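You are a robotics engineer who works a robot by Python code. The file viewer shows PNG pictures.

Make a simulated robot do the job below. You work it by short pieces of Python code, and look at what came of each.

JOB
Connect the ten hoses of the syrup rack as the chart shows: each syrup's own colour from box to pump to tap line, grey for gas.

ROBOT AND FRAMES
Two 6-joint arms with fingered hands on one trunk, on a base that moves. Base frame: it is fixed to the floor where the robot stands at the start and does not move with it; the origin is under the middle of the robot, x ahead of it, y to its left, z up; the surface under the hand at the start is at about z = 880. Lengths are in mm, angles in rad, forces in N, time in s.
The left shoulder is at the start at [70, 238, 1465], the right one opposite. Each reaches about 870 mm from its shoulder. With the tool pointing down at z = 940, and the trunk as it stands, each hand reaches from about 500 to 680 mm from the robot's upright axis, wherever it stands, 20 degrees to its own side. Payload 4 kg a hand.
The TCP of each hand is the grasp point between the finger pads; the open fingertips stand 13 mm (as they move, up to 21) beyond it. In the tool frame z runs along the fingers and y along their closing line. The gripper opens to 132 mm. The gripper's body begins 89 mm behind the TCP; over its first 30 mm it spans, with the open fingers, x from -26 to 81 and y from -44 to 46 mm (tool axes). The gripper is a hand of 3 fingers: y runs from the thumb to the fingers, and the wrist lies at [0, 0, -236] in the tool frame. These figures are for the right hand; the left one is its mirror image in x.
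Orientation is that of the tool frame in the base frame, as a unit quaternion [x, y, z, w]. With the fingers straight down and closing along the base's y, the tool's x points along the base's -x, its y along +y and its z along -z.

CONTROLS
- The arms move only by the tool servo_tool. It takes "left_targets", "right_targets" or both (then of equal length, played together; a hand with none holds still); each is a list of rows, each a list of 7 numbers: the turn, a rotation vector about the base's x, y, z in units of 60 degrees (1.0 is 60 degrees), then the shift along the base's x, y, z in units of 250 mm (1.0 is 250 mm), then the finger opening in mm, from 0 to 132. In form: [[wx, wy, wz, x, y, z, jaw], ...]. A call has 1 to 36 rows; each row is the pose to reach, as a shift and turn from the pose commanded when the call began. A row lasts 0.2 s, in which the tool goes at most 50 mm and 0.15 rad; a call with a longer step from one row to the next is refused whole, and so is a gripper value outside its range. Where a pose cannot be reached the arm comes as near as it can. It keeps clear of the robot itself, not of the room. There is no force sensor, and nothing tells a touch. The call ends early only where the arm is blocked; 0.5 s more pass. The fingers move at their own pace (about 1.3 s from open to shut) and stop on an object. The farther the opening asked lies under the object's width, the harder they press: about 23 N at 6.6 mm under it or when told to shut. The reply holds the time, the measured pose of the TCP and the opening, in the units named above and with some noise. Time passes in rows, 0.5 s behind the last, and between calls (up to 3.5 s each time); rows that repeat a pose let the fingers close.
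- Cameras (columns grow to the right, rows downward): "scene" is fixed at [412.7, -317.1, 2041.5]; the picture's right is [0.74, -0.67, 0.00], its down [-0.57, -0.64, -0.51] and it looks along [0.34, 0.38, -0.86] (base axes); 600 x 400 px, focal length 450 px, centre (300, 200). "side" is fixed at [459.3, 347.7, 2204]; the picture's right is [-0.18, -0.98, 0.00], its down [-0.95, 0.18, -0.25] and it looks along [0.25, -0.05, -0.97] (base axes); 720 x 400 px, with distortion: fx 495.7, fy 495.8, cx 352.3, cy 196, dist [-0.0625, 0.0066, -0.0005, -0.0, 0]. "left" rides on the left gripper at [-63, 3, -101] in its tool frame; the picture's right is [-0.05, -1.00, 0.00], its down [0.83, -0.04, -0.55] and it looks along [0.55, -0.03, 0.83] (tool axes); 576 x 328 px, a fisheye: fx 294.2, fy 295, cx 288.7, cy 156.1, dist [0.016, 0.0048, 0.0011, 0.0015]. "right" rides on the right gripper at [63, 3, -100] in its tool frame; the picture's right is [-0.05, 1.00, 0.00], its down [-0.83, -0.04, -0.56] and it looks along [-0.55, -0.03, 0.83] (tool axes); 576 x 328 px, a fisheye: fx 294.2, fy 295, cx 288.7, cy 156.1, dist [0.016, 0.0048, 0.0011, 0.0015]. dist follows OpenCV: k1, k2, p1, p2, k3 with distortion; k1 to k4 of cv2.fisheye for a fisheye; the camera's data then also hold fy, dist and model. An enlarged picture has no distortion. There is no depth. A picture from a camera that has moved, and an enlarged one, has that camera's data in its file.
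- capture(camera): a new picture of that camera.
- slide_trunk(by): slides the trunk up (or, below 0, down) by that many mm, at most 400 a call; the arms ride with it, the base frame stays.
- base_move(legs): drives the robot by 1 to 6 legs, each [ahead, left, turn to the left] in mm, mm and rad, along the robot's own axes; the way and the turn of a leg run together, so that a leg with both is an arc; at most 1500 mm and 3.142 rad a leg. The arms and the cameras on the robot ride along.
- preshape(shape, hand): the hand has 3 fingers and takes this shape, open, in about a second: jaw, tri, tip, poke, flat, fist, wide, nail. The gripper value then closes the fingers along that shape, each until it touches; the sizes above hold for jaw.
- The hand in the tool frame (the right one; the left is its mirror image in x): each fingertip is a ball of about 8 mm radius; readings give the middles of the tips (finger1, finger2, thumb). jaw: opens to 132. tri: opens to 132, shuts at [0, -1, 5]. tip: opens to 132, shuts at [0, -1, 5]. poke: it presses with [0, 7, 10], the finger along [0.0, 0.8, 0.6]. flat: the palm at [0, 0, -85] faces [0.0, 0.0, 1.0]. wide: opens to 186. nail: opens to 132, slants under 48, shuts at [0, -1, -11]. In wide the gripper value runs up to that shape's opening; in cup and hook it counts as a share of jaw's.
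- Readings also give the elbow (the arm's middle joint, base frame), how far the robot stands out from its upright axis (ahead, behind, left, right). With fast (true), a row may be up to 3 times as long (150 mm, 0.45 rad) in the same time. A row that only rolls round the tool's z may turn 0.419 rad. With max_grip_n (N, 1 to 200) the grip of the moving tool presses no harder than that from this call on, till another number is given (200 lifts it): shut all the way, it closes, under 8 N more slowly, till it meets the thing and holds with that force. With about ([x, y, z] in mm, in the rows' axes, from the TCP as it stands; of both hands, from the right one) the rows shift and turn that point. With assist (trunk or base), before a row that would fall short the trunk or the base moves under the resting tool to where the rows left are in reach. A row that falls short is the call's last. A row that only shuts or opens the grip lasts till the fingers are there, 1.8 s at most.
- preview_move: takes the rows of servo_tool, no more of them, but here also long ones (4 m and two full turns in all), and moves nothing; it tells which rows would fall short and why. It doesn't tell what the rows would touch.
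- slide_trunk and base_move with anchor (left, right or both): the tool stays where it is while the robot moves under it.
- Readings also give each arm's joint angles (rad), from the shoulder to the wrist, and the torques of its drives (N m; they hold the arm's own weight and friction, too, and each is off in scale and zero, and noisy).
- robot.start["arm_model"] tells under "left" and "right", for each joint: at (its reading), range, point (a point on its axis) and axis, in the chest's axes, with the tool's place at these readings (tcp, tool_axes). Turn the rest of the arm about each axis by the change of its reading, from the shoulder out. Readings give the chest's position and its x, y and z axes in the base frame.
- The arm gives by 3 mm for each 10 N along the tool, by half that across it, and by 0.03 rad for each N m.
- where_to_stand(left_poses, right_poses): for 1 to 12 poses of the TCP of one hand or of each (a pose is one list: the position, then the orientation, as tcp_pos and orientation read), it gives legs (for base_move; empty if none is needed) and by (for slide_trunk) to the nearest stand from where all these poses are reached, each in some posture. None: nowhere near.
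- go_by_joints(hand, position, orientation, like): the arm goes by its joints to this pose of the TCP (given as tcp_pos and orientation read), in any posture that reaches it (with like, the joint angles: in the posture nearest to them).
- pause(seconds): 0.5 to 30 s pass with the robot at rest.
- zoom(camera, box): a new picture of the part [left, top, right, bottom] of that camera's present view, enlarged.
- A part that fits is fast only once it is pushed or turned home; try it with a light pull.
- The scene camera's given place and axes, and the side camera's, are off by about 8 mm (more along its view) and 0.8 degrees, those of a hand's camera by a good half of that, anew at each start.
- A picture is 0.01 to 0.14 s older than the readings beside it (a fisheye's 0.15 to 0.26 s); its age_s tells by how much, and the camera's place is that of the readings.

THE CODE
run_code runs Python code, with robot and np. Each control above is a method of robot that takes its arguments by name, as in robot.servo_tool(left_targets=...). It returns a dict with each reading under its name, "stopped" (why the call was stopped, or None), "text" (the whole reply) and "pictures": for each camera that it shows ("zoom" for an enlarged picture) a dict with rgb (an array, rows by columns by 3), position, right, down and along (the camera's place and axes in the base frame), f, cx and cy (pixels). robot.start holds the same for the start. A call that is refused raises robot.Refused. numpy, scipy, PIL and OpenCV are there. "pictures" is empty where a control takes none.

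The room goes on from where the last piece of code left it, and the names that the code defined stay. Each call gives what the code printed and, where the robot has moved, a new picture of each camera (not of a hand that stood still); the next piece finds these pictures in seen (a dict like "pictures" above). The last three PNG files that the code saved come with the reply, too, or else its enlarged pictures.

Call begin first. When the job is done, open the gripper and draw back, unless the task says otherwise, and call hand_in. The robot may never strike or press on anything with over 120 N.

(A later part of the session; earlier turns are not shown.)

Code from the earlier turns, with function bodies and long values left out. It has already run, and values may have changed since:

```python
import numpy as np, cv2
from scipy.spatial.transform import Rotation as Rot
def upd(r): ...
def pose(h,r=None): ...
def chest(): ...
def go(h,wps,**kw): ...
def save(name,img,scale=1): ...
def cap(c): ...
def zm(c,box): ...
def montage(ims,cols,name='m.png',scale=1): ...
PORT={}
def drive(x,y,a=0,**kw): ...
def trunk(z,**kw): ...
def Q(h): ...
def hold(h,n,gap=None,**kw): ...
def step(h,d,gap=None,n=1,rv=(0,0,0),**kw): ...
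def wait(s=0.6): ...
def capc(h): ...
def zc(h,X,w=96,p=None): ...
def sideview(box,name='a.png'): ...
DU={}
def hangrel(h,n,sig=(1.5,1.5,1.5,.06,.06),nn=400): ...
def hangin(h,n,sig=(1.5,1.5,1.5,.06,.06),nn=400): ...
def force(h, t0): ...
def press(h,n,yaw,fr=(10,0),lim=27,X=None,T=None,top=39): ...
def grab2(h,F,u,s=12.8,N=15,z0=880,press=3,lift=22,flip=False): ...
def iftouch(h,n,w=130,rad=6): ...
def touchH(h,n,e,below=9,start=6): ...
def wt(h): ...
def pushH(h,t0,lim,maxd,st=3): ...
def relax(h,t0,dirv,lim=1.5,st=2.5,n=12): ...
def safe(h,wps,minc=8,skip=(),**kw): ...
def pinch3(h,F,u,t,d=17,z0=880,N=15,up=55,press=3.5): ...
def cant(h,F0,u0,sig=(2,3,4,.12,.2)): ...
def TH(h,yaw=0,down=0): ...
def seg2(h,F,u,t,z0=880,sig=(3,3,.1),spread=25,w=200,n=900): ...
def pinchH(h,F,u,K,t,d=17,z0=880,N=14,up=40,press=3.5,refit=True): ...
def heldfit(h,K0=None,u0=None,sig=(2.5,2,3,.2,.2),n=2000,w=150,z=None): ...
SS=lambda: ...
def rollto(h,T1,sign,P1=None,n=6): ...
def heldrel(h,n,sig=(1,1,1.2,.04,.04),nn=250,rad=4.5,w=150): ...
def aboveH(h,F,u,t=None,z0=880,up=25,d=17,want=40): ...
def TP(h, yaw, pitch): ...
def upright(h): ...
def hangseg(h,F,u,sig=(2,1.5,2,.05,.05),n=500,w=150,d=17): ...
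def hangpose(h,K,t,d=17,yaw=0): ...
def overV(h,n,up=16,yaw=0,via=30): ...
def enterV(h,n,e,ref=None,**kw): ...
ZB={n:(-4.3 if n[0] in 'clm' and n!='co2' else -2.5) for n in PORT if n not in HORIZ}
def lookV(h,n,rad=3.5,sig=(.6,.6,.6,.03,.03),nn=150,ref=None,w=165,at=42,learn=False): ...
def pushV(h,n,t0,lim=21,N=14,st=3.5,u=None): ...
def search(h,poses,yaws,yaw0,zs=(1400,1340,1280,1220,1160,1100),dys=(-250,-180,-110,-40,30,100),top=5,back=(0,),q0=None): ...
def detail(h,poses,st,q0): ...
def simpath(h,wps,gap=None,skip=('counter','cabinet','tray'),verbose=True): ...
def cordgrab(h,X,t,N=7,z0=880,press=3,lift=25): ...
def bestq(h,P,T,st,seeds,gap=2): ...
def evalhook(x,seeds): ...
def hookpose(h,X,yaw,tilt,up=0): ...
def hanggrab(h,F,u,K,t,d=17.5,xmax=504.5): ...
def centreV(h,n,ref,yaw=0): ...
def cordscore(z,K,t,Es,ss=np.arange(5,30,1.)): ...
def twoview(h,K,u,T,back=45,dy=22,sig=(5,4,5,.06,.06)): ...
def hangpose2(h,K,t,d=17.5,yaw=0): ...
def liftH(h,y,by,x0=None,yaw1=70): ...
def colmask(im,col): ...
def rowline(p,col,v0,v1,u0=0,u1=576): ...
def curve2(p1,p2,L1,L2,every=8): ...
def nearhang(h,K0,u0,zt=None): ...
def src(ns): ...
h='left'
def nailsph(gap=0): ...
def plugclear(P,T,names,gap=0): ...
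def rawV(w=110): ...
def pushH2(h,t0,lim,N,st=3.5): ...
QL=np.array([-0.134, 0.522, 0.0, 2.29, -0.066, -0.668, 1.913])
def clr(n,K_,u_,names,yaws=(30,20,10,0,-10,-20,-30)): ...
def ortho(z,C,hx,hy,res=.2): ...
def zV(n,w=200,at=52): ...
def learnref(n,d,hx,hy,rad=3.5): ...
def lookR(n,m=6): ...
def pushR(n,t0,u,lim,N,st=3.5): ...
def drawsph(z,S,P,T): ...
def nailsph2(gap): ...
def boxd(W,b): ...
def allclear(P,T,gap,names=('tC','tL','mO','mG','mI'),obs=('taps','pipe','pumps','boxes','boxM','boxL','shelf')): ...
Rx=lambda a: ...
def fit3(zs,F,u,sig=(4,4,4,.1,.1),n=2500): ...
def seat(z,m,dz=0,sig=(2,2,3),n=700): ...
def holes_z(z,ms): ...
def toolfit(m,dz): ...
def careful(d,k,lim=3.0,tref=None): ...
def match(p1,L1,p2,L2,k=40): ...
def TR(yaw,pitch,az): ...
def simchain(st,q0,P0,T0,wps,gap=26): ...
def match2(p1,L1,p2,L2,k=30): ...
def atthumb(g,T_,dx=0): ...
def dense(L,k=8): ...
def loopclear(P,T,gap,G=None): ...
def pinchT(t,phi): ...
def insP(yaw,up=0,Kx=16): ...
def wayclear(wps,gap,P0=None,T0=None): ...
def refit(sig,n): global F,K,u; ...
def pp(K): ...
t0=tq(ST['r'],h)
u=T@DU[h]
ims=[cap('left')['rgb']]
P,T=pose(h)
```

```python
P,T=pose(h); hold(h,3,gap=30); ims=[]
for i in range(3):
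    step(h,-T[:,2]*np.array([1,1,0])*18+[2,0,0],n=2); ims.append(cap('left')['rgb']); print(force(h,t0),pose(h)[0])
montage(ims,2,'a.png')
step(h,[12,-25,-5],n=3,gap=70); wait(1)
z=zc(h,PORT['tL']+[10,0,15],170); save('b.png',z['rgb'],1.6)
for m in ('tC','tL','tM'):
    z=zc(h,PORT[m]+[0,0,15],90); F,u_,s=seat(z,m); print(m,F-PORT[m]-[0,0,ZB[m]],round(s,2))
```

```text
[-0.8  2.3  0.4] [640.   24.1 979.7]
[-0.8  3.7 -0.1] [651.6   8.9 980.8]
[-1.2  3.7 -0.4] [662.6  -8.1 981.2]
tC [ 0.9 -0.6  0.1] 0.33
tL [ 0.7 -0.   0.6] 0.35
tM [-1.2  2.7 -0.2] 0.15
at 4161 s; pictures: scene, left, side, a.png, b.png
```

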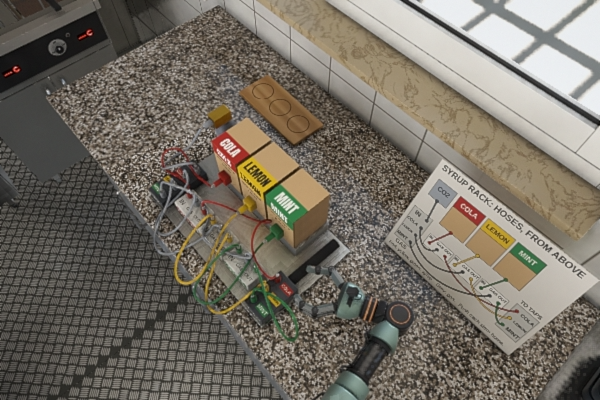

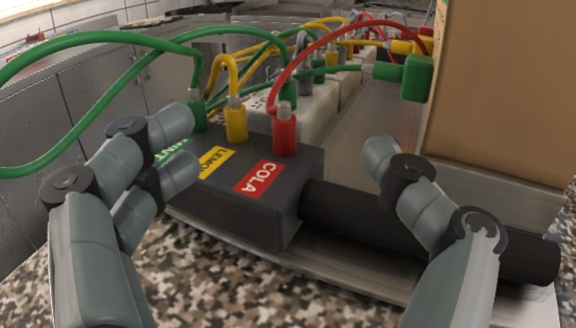

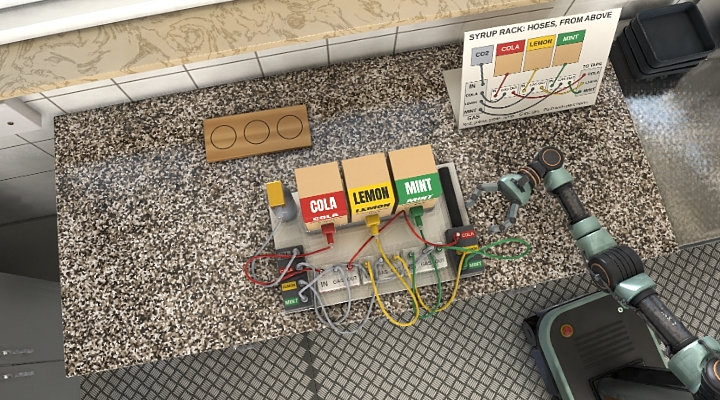

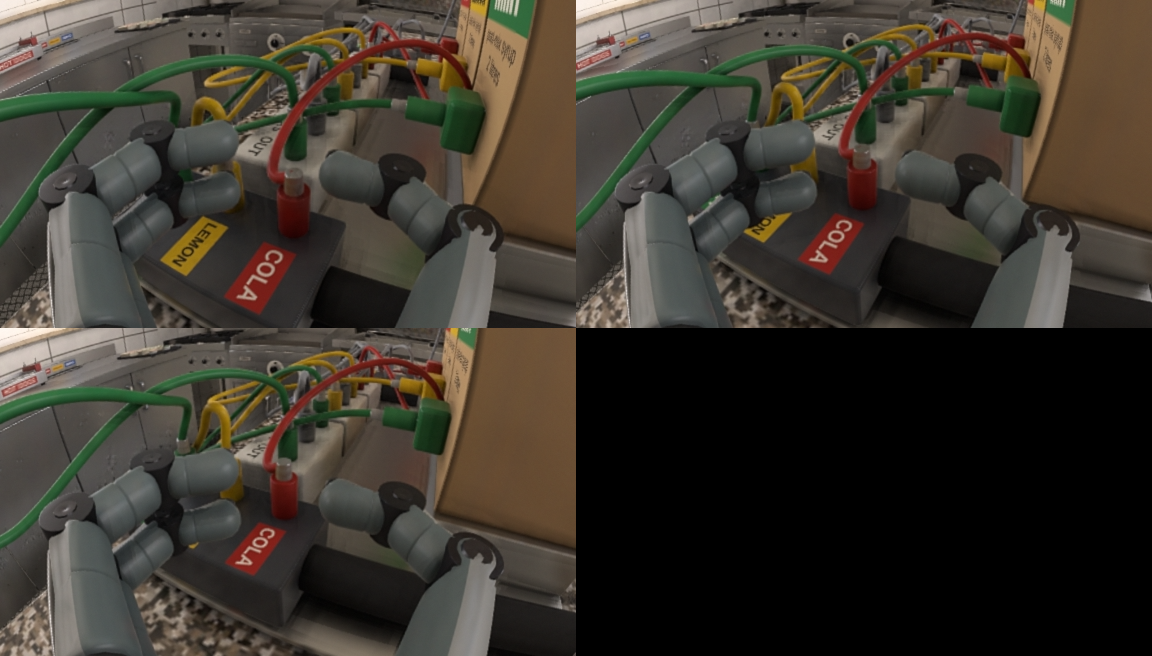

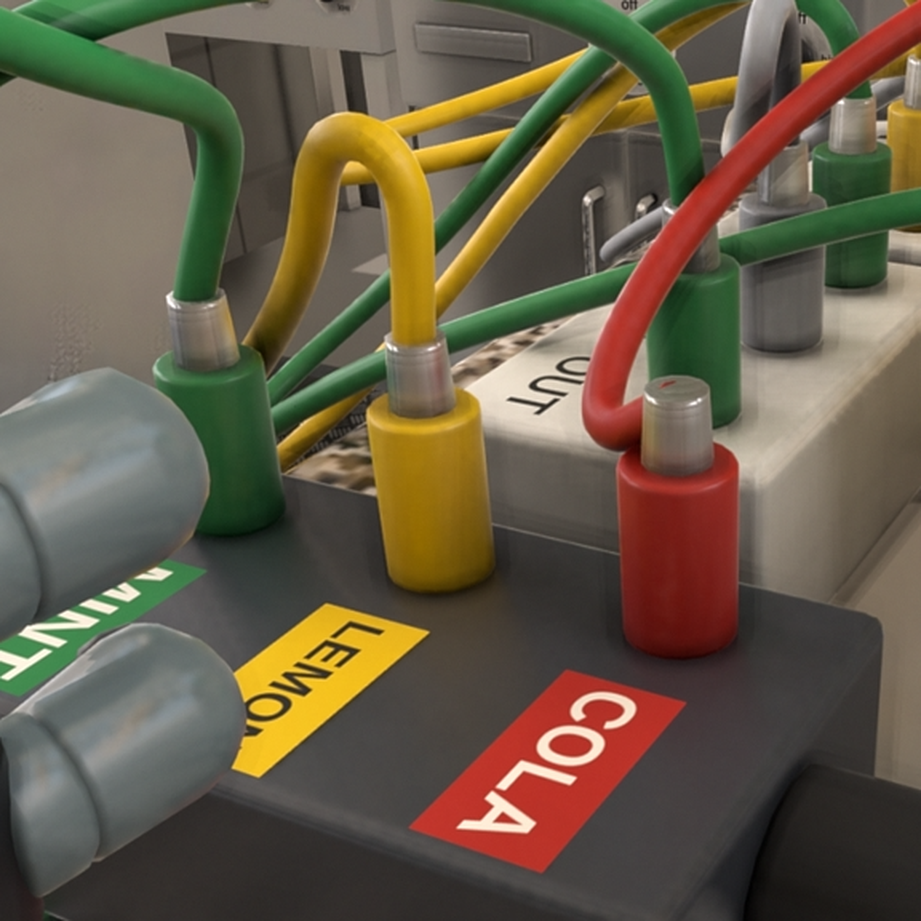

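```python
print({k:np.round(v,1).tolist() for k,v in PORT.items()})
Tv=TH(h,97,0); Pv=np.array([672,-25,1045.]); print(wayclear([(pose(h)[0]+[10,0,40],pose(h)[1]),(Pv,Tv)],70))
go(h,[(pose(h)[0]+[10,0,40],pose(h)[1]),(Pv,Tv)],step=12); wait(1)
ims=[zc(h,np.array([695,y,970.]),w)['rgb'] for y,w in ((125,90),(241,64),(357,55))]
montage(ims,3,'a.png')
ims=[zc(h,PORT[m]+[0,0,15],w)['rgb'] for m,w in (('mO',80),('mG',70),('mI',64))]
montage(ims,3,'b.png')
```

```text
{'cI': [612.2, 392.7, 936.1], 'cG': [612.4, 357.0, 936.2], 'cO': [612.7, 321.1, 935.7], 'lI': [613.3, 277.8, 935.1], 'lG': [613.8, 241.8, 935.0], 'lO': [614.3, 205.6, 934.8], 'mI': [614.9, 162.2, 934.6], 'mG': [615.3, 125.7, 935.0], 'mO': [615.5, 89.1, 935.5], 'gM': [557.2, 448.3, 930.3], 'gL': [597.2, 448.6, 930.2], 'gC': [636.7, 448.7, 931.0], 'gI': [676.5, 448.9, 931.3], 'tM': [560.5, 31.6, 930.9], 'tL': [600.6, 32.1, 931.2], 'tC': [640.7, 32.6, 931.4], 'boxC': [702.4, 357.5, 970.5], 'boxL': [704.3, 241.9, 969.8], 'boxM': [704.6, 125.3, 971.4], 'co2': [767.8, 461.9, 1080.3]}
(3.4, [12.0, 66.0, -45.0], [594.0, -76.0, 1031.0], [672.0, -25.0, 1045.0])
at 4163 s; pictures: scene, left, side, a.png, b.png
```

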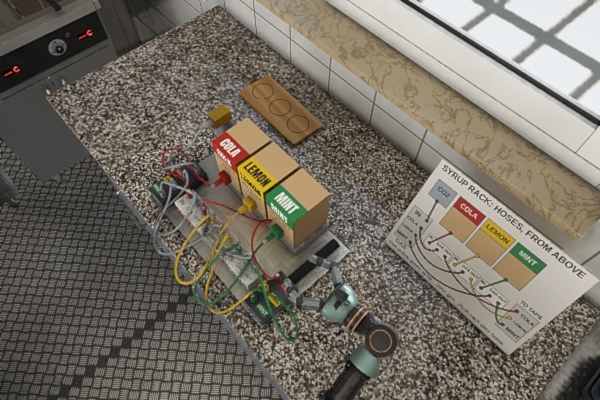

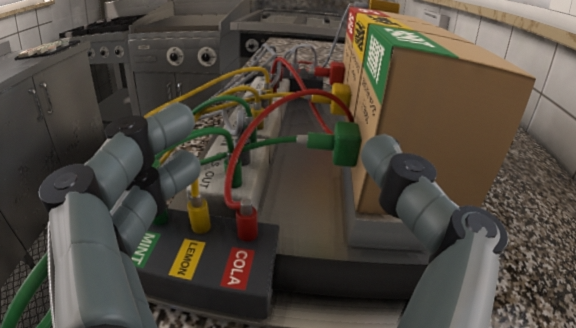

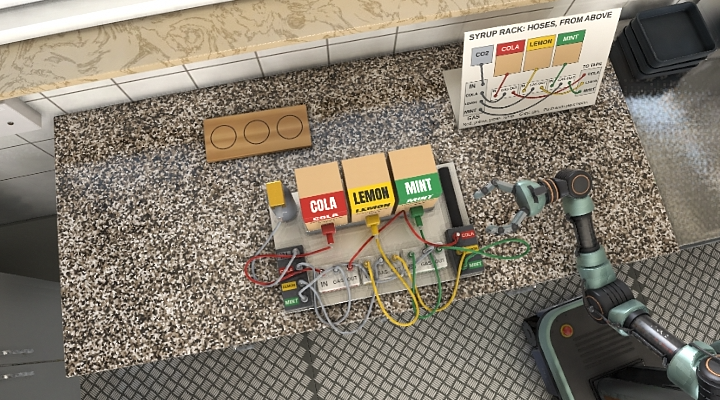

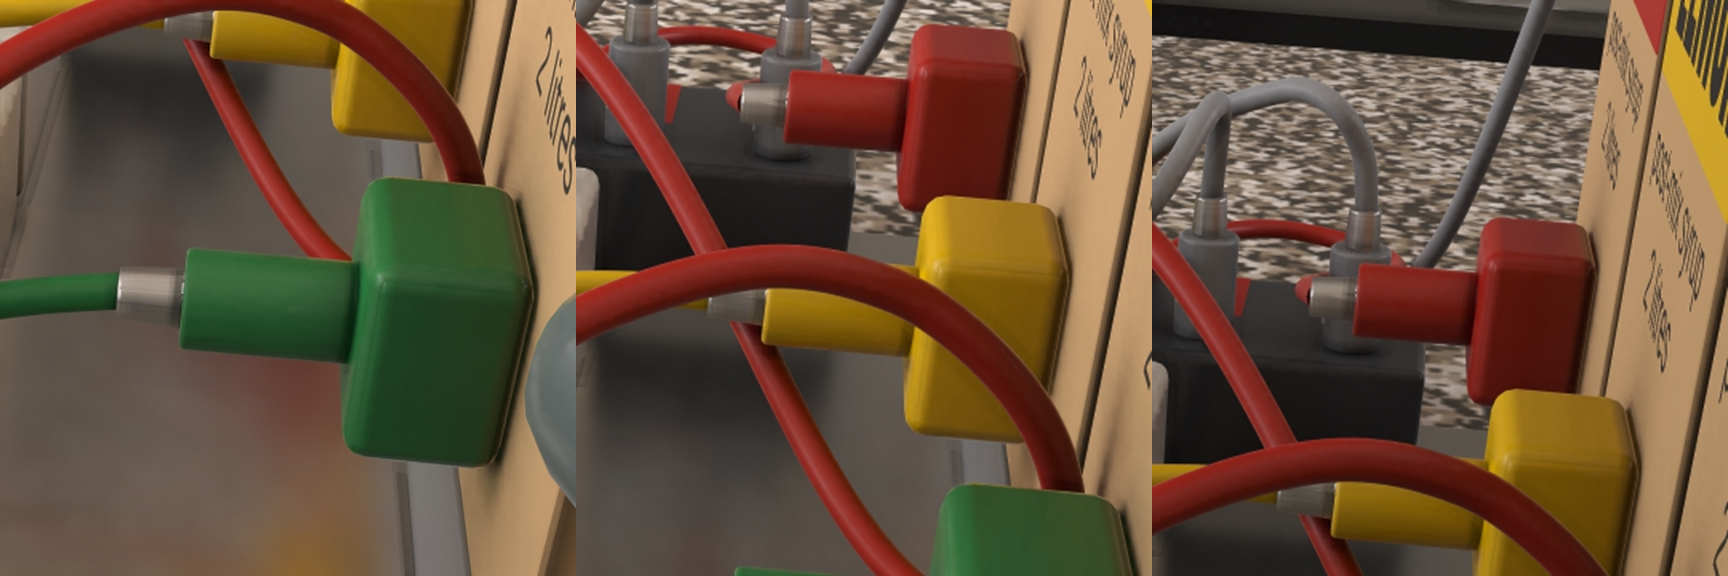

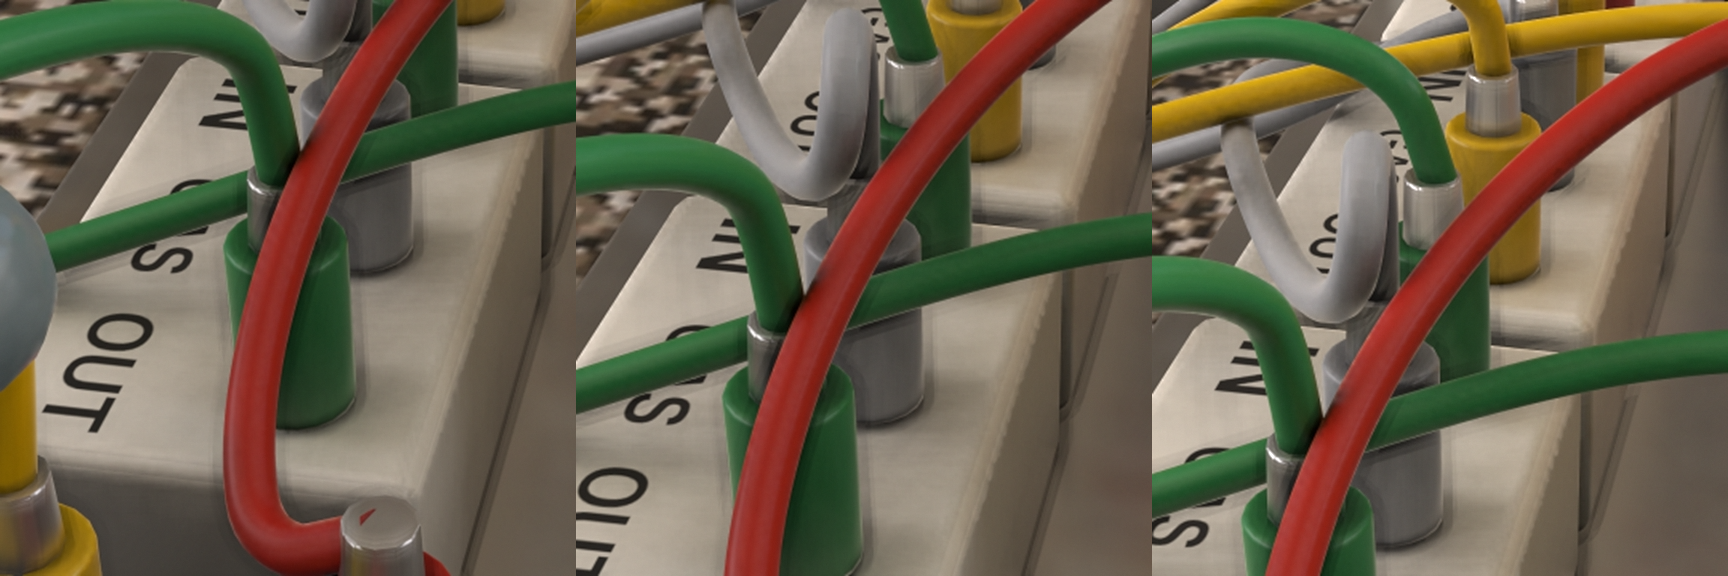

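```python
step(h,[14,-5,0],n=3,gap=40); print(loopclear(*pose(h),40))
trunk(1345); print(pose(h)[0])
drive(0,-608,8); drive(-195,-600,0); print(pose(h),Q(h))
C,A=chest(); st=(C[0],C[1],0,C[2])
Pw=np.array([370,-300,1200.]); Tw=TH(h,0,0); b=bestq(h,Pw,Tw,st,[QL]); print(b)
r=robot.go_by_joints(hand=h,position=Pw.tolist(),orientation=Rot.from_matrix(Tw).as_quat().tolist(),like=[float(v) for v in b[3]]); upd(r); print(r['stopped'],pose(h),Q(h))
```

```text
(24.4, [12.0, 58.0, -45.0], [594.0, -76.0, 1031.0])
[ 685.5  -30.2 1195.3]
base [-1.2, -604.8, 0.141] None
base [-194.0, -599.3, -0.013] None
(array([ 407.7, -106.9, 1195.1]), array([[-0., -1.,  0.],
       [-0.,  0.,  1.],
       [-1.,  0., -0.]])) [ 0.6  0.1  0.   1.3  1.6  1.5 -0.4]
(np.float64(0.17161025807686503), np.float64(0.17161025807686503), (396.0, 'taps', [12.0, 28.0, -10.0]), array([-0.2,  0.6,  0. ,  2.3, -0.1, -0.6,  2.2]))
None (array([ 370.8, -300.1, 1199.2]), array([[-0.,  0.,  1.],
       [ 0.,  1., -0.],
       [-1., -0., -0.]])) [-0.2  0.6  0.   2.4 -0.2 -0.7  2.3]
at 4177 s; pictures: scene, right, left, side
```

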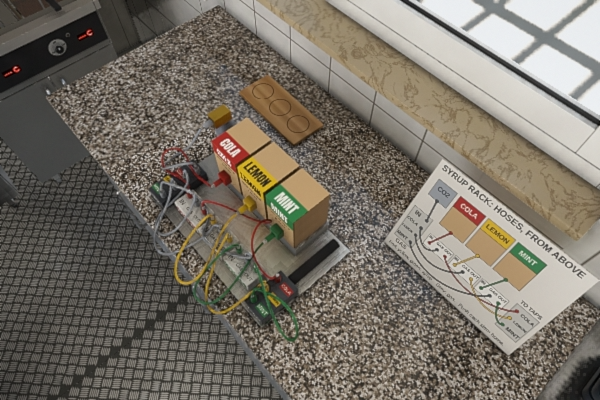

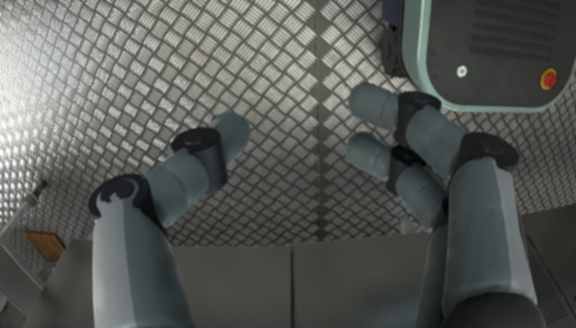

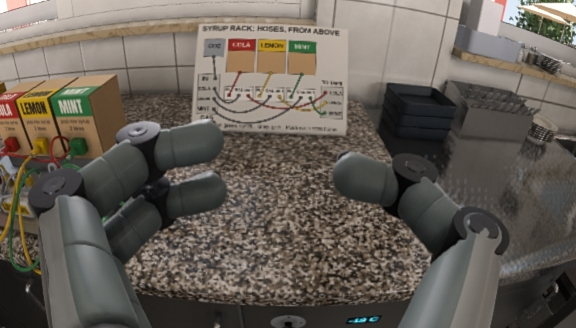

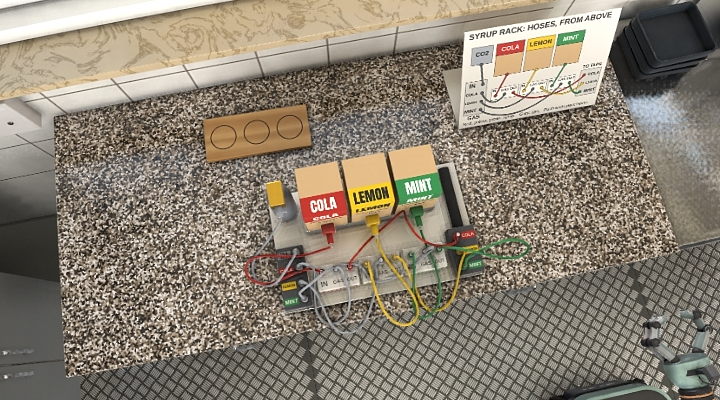

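```python
z=zm('left',[180,15,360,140]); save('a.png',z['rgb'],1.6)
drive(-200,-190,0); trunk(1165); wait(.5); print(pose(h)[0]); hold(h,3,gap=90); wait(.5)
ims=[]
for C_,w in ((PORT['mG'],105),(PORT['tL'],95)):
    ims.append(zc(h,C_+[0,0,15],w)['rgb'])
for m in ('lI','lG','lO','mI','mG','mO','tM','tL','tC'):
    z=zc(h,PORT[m]+[0,0,15],56); F,u_,s=seat(z,m); print(m,F-PORT[m]-[0,0,ZB[m]],round(s,2)); 
    if m in ('mI','mO','tM','lI'): ims.append(z['rgb'])
montage(ims,3,'b.png')
```

```text
base [-196.7, -187.9, -0.01] None
[ 366.1  109.5 1020.6]
lI [ 1.1 -0.   4. ] 0.22
lG [1.5 0.1 4.1] 0.18
lO [-0.9 -1.1  4.4] 0.28
mI [ 0.7 -0.2  4.7] 0.23
mG [-1.   0.5  3.5] 0.2
mO [-0.4  0.   3.1] 0.32
tM [-0.2  1.9  1.5] 0.28
tL [-0.1  1.5  0.9] 0.17
tC [-1.   1.3  0.9] 0.2
at 4185 s; pictures: scene, right, left, side, a.png, b.png
```

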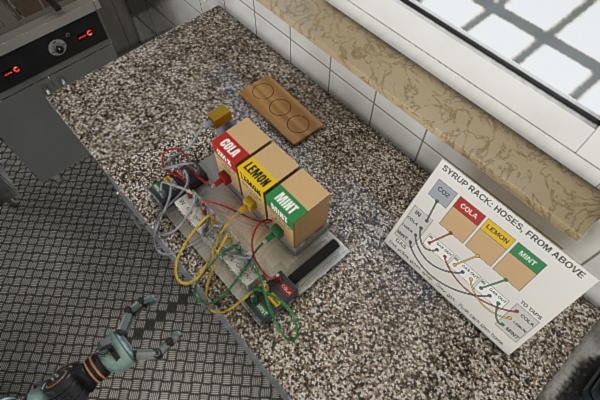

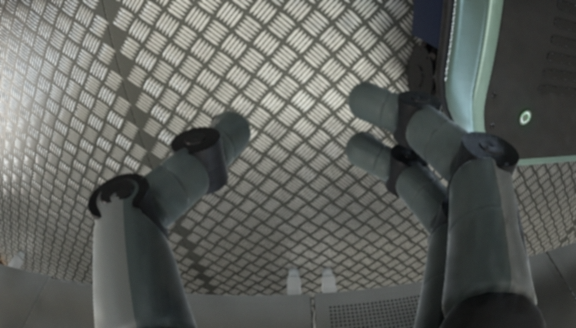

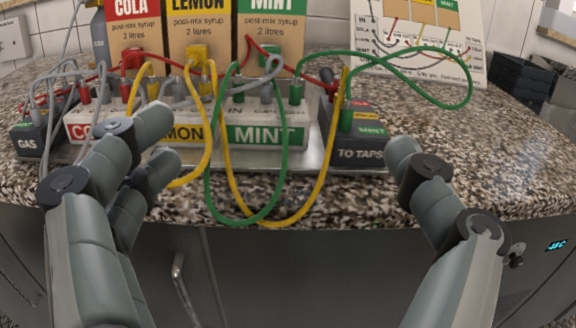

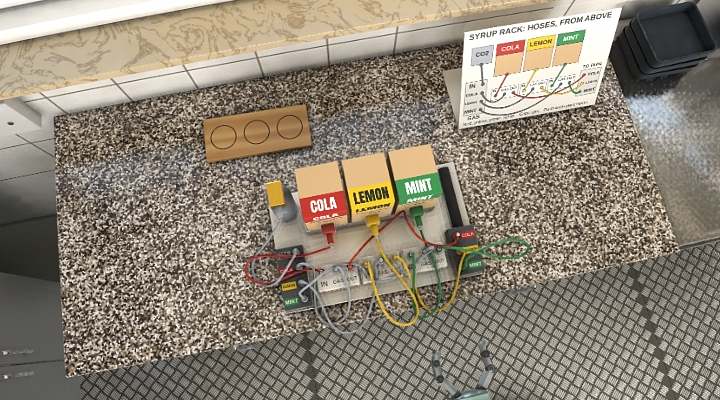

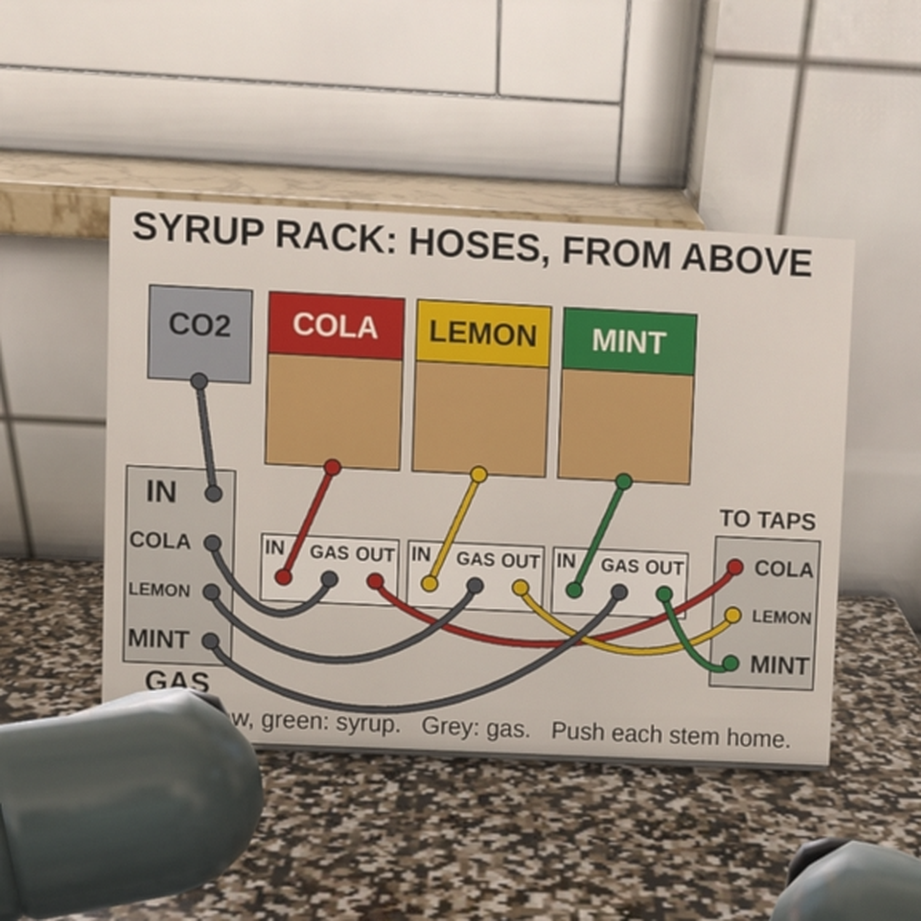

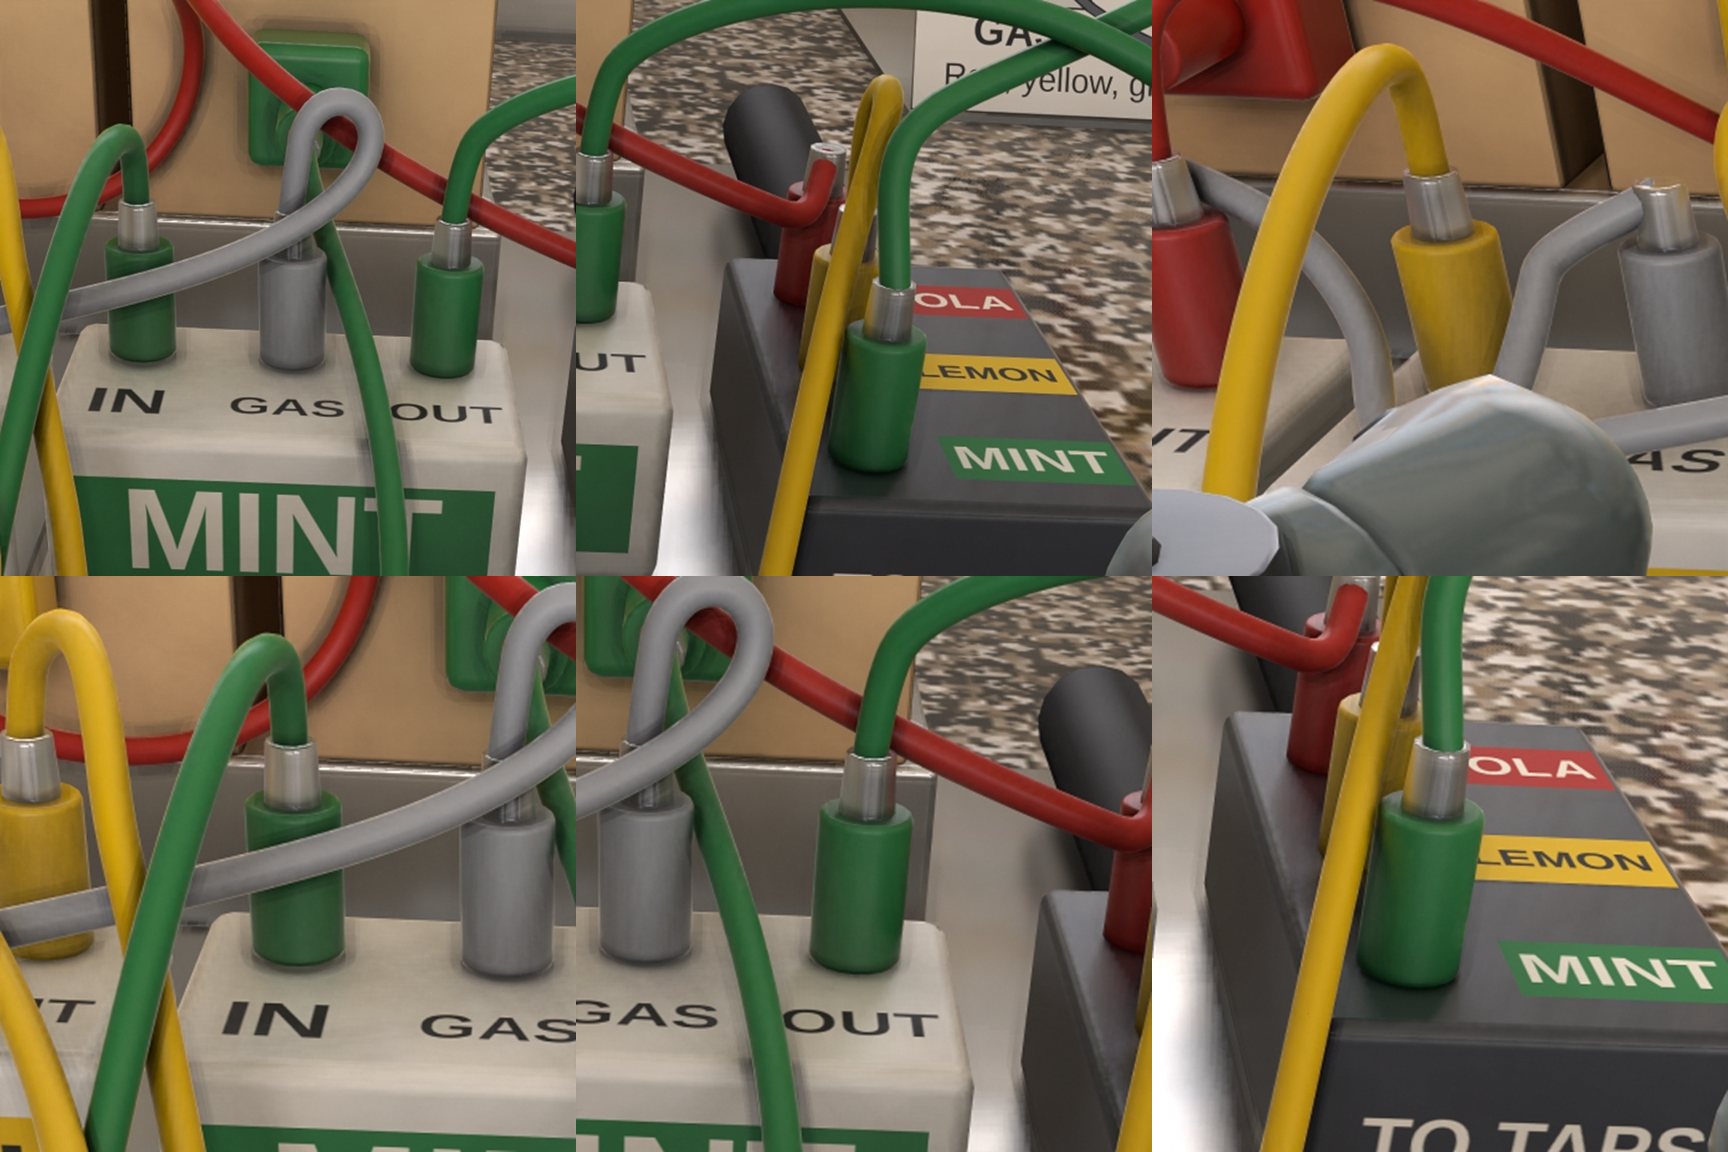

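```python
trunk(1200); drive(-200,330,0); print(pose(h)[0])
go(h,[([440,620,1030],TH(h,-42,0))],step=15); wait(1); print(pose(h)[0])
p=capc(h); save('a.png',p['rgb'],2); ims=[]
for m in ('gM','gL','gC','gI'):
    z=zc(h,PORT[m]+[0,0,15],60); F,u_,s=seat(z,m); print(m,F-PORT[m]-[0,0,ZB[m]],round(s,2)); ims.append(z['rgb'])
ims.append(zc(h,PORT['gL']+[20,0,15],130)['rgb'])
montage(ims,3,'b.png')
```

```text
base [-200.6, 327.4, -0.014] None
[ 363.1  626.  1056. ]
[ 440.3  619.2 1028.9]
gM [-0.9  0.1  0.5] 0.31
gL [-0.4 -0.6  0.6] 0.28
gC [-0.3  0.3  0.3] 0.25
gI [-1.8  2.   0.6] 0.12
at 4193 s; pictures: scene, right, left, side, a.png, b.png
```

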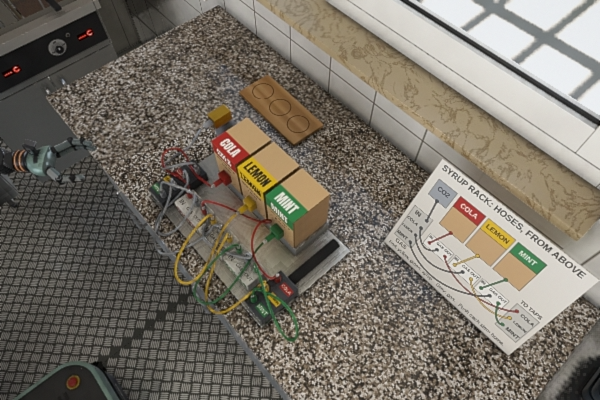

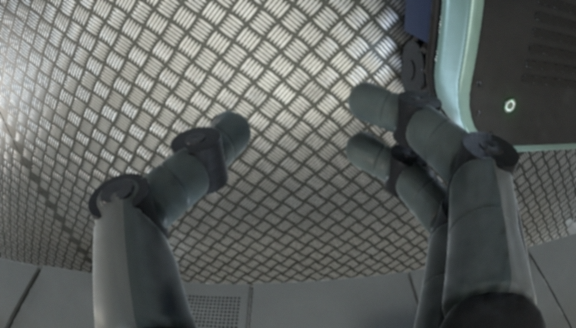

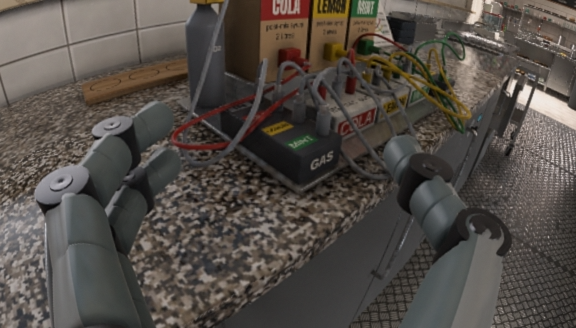

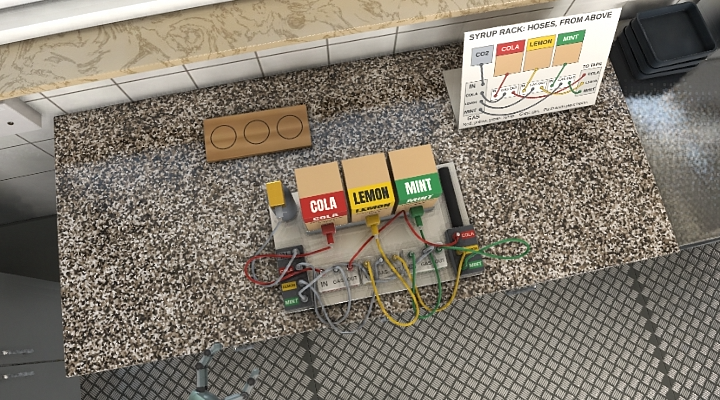

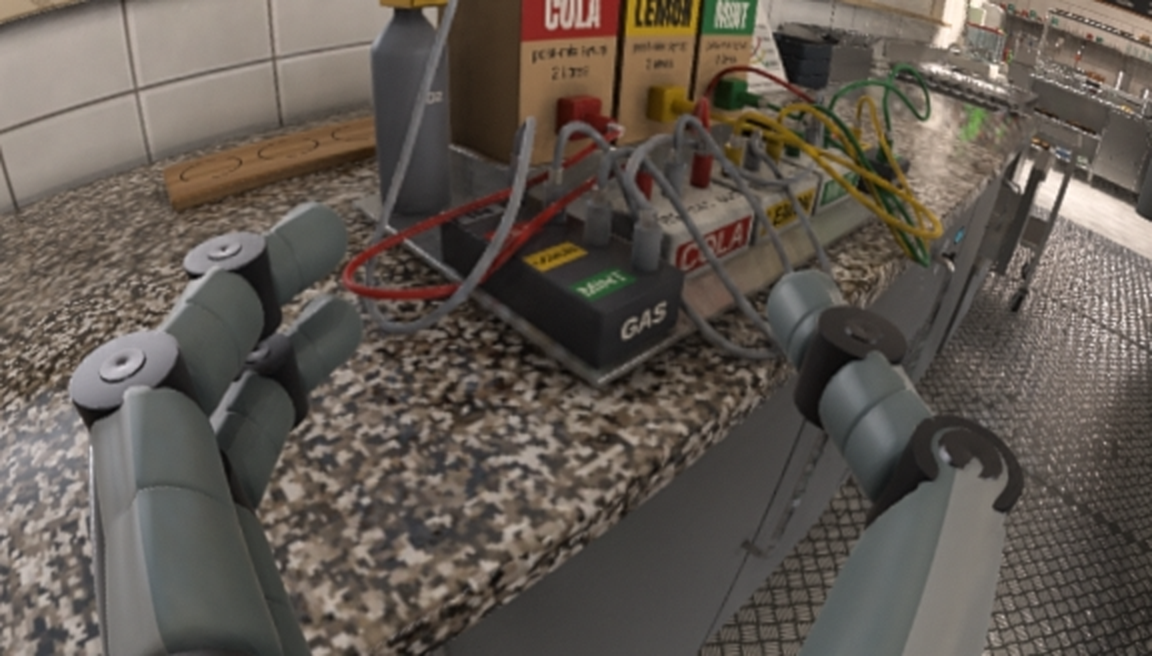

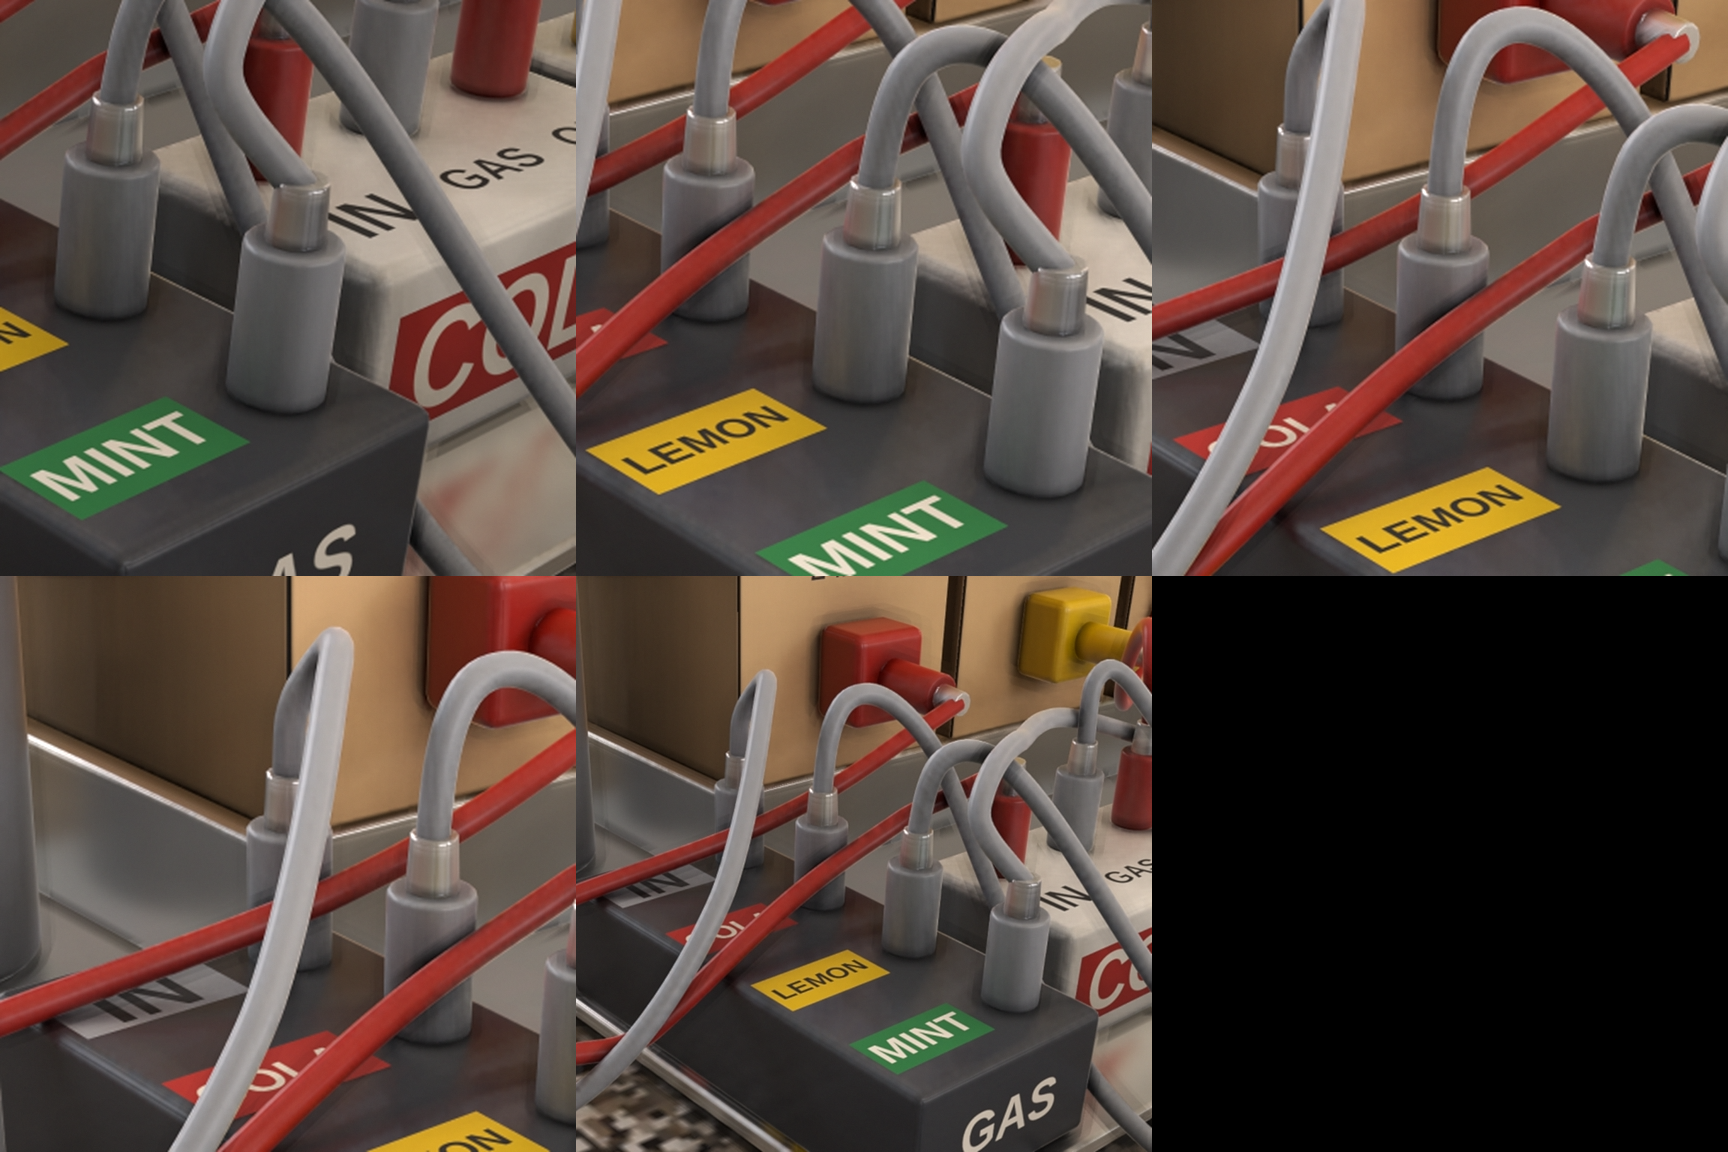

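```python
trunk(1310); drive(-60,330,0); print(pose(h)[0])
go(h,[([640,650,1140],TH(h,-55,0))],step=15); wait(1); print(pose(h)[0])
z=zc(h,PORT['co2']+[-12,0,0],70); save('a.png',z['rgb'])
sideview([235,170,400,345],'b.png'); sideview([360,190,540,335],'c.png')
```

```text
base [-62.4, 326.3, -0.01] None
[ 582.   621.9 1140.4]
[ 641.3  648.2 1138.4]
at 4199 s; pictures: scene, right, left, side, a.png, b.png, c.png
```

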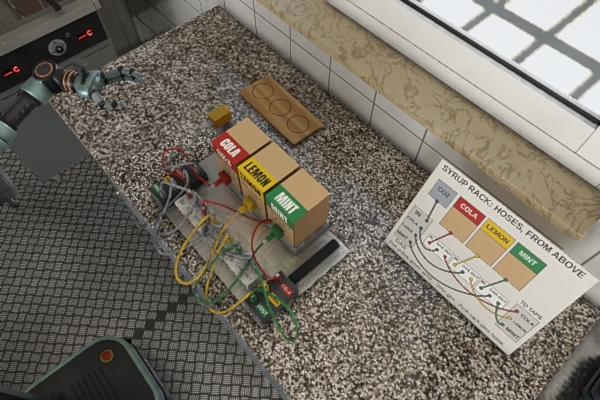

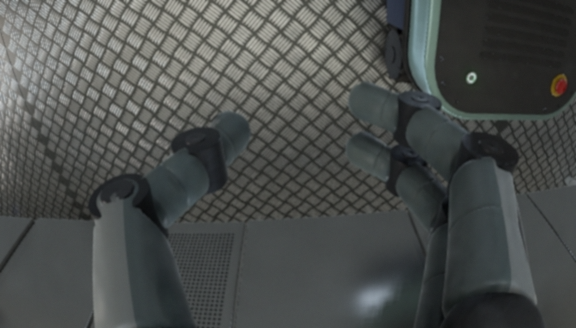

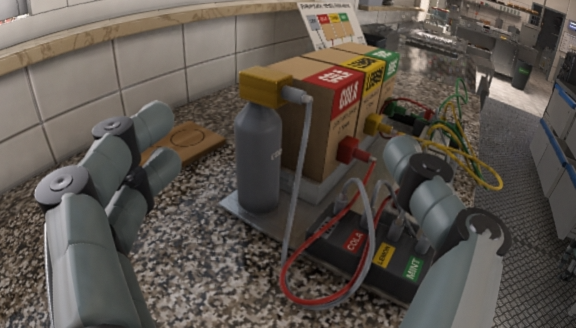

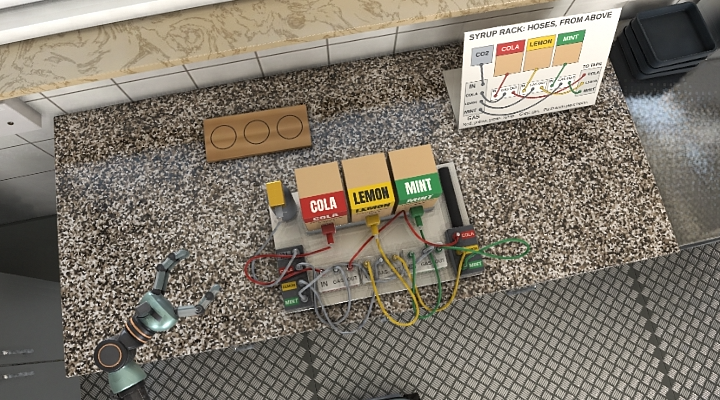

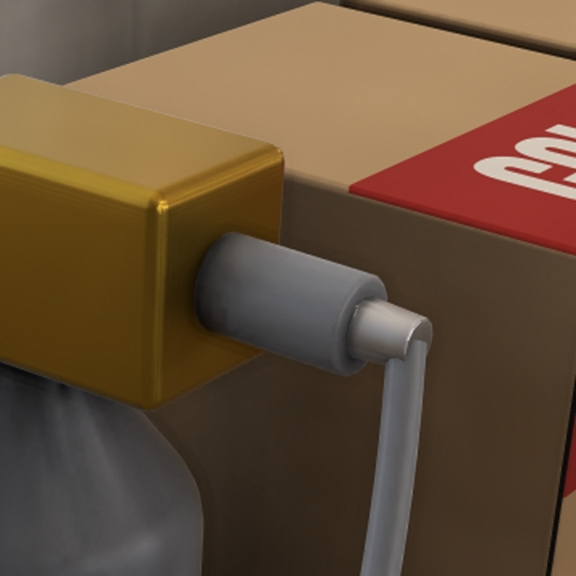

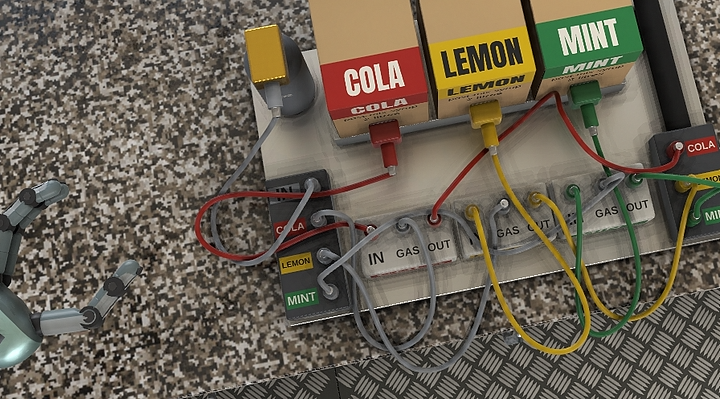

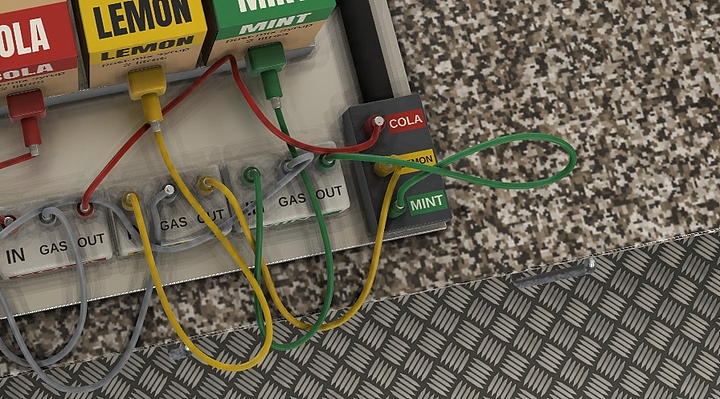

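```python
drive(90,330,0); wait(1); print(pose(h)[0])
z=zc(h,PORT['co2']+[-12,0,0],70); save('a.png',z['rgb'])
sideview([275,235,375,340],'b.png')
```

```text
base [97.6, 330.9, -0.015] None
[ 796.3  650.9 1140.1]
at 4202 s; pictures: scene, right, left, side, a.png, b.png
```

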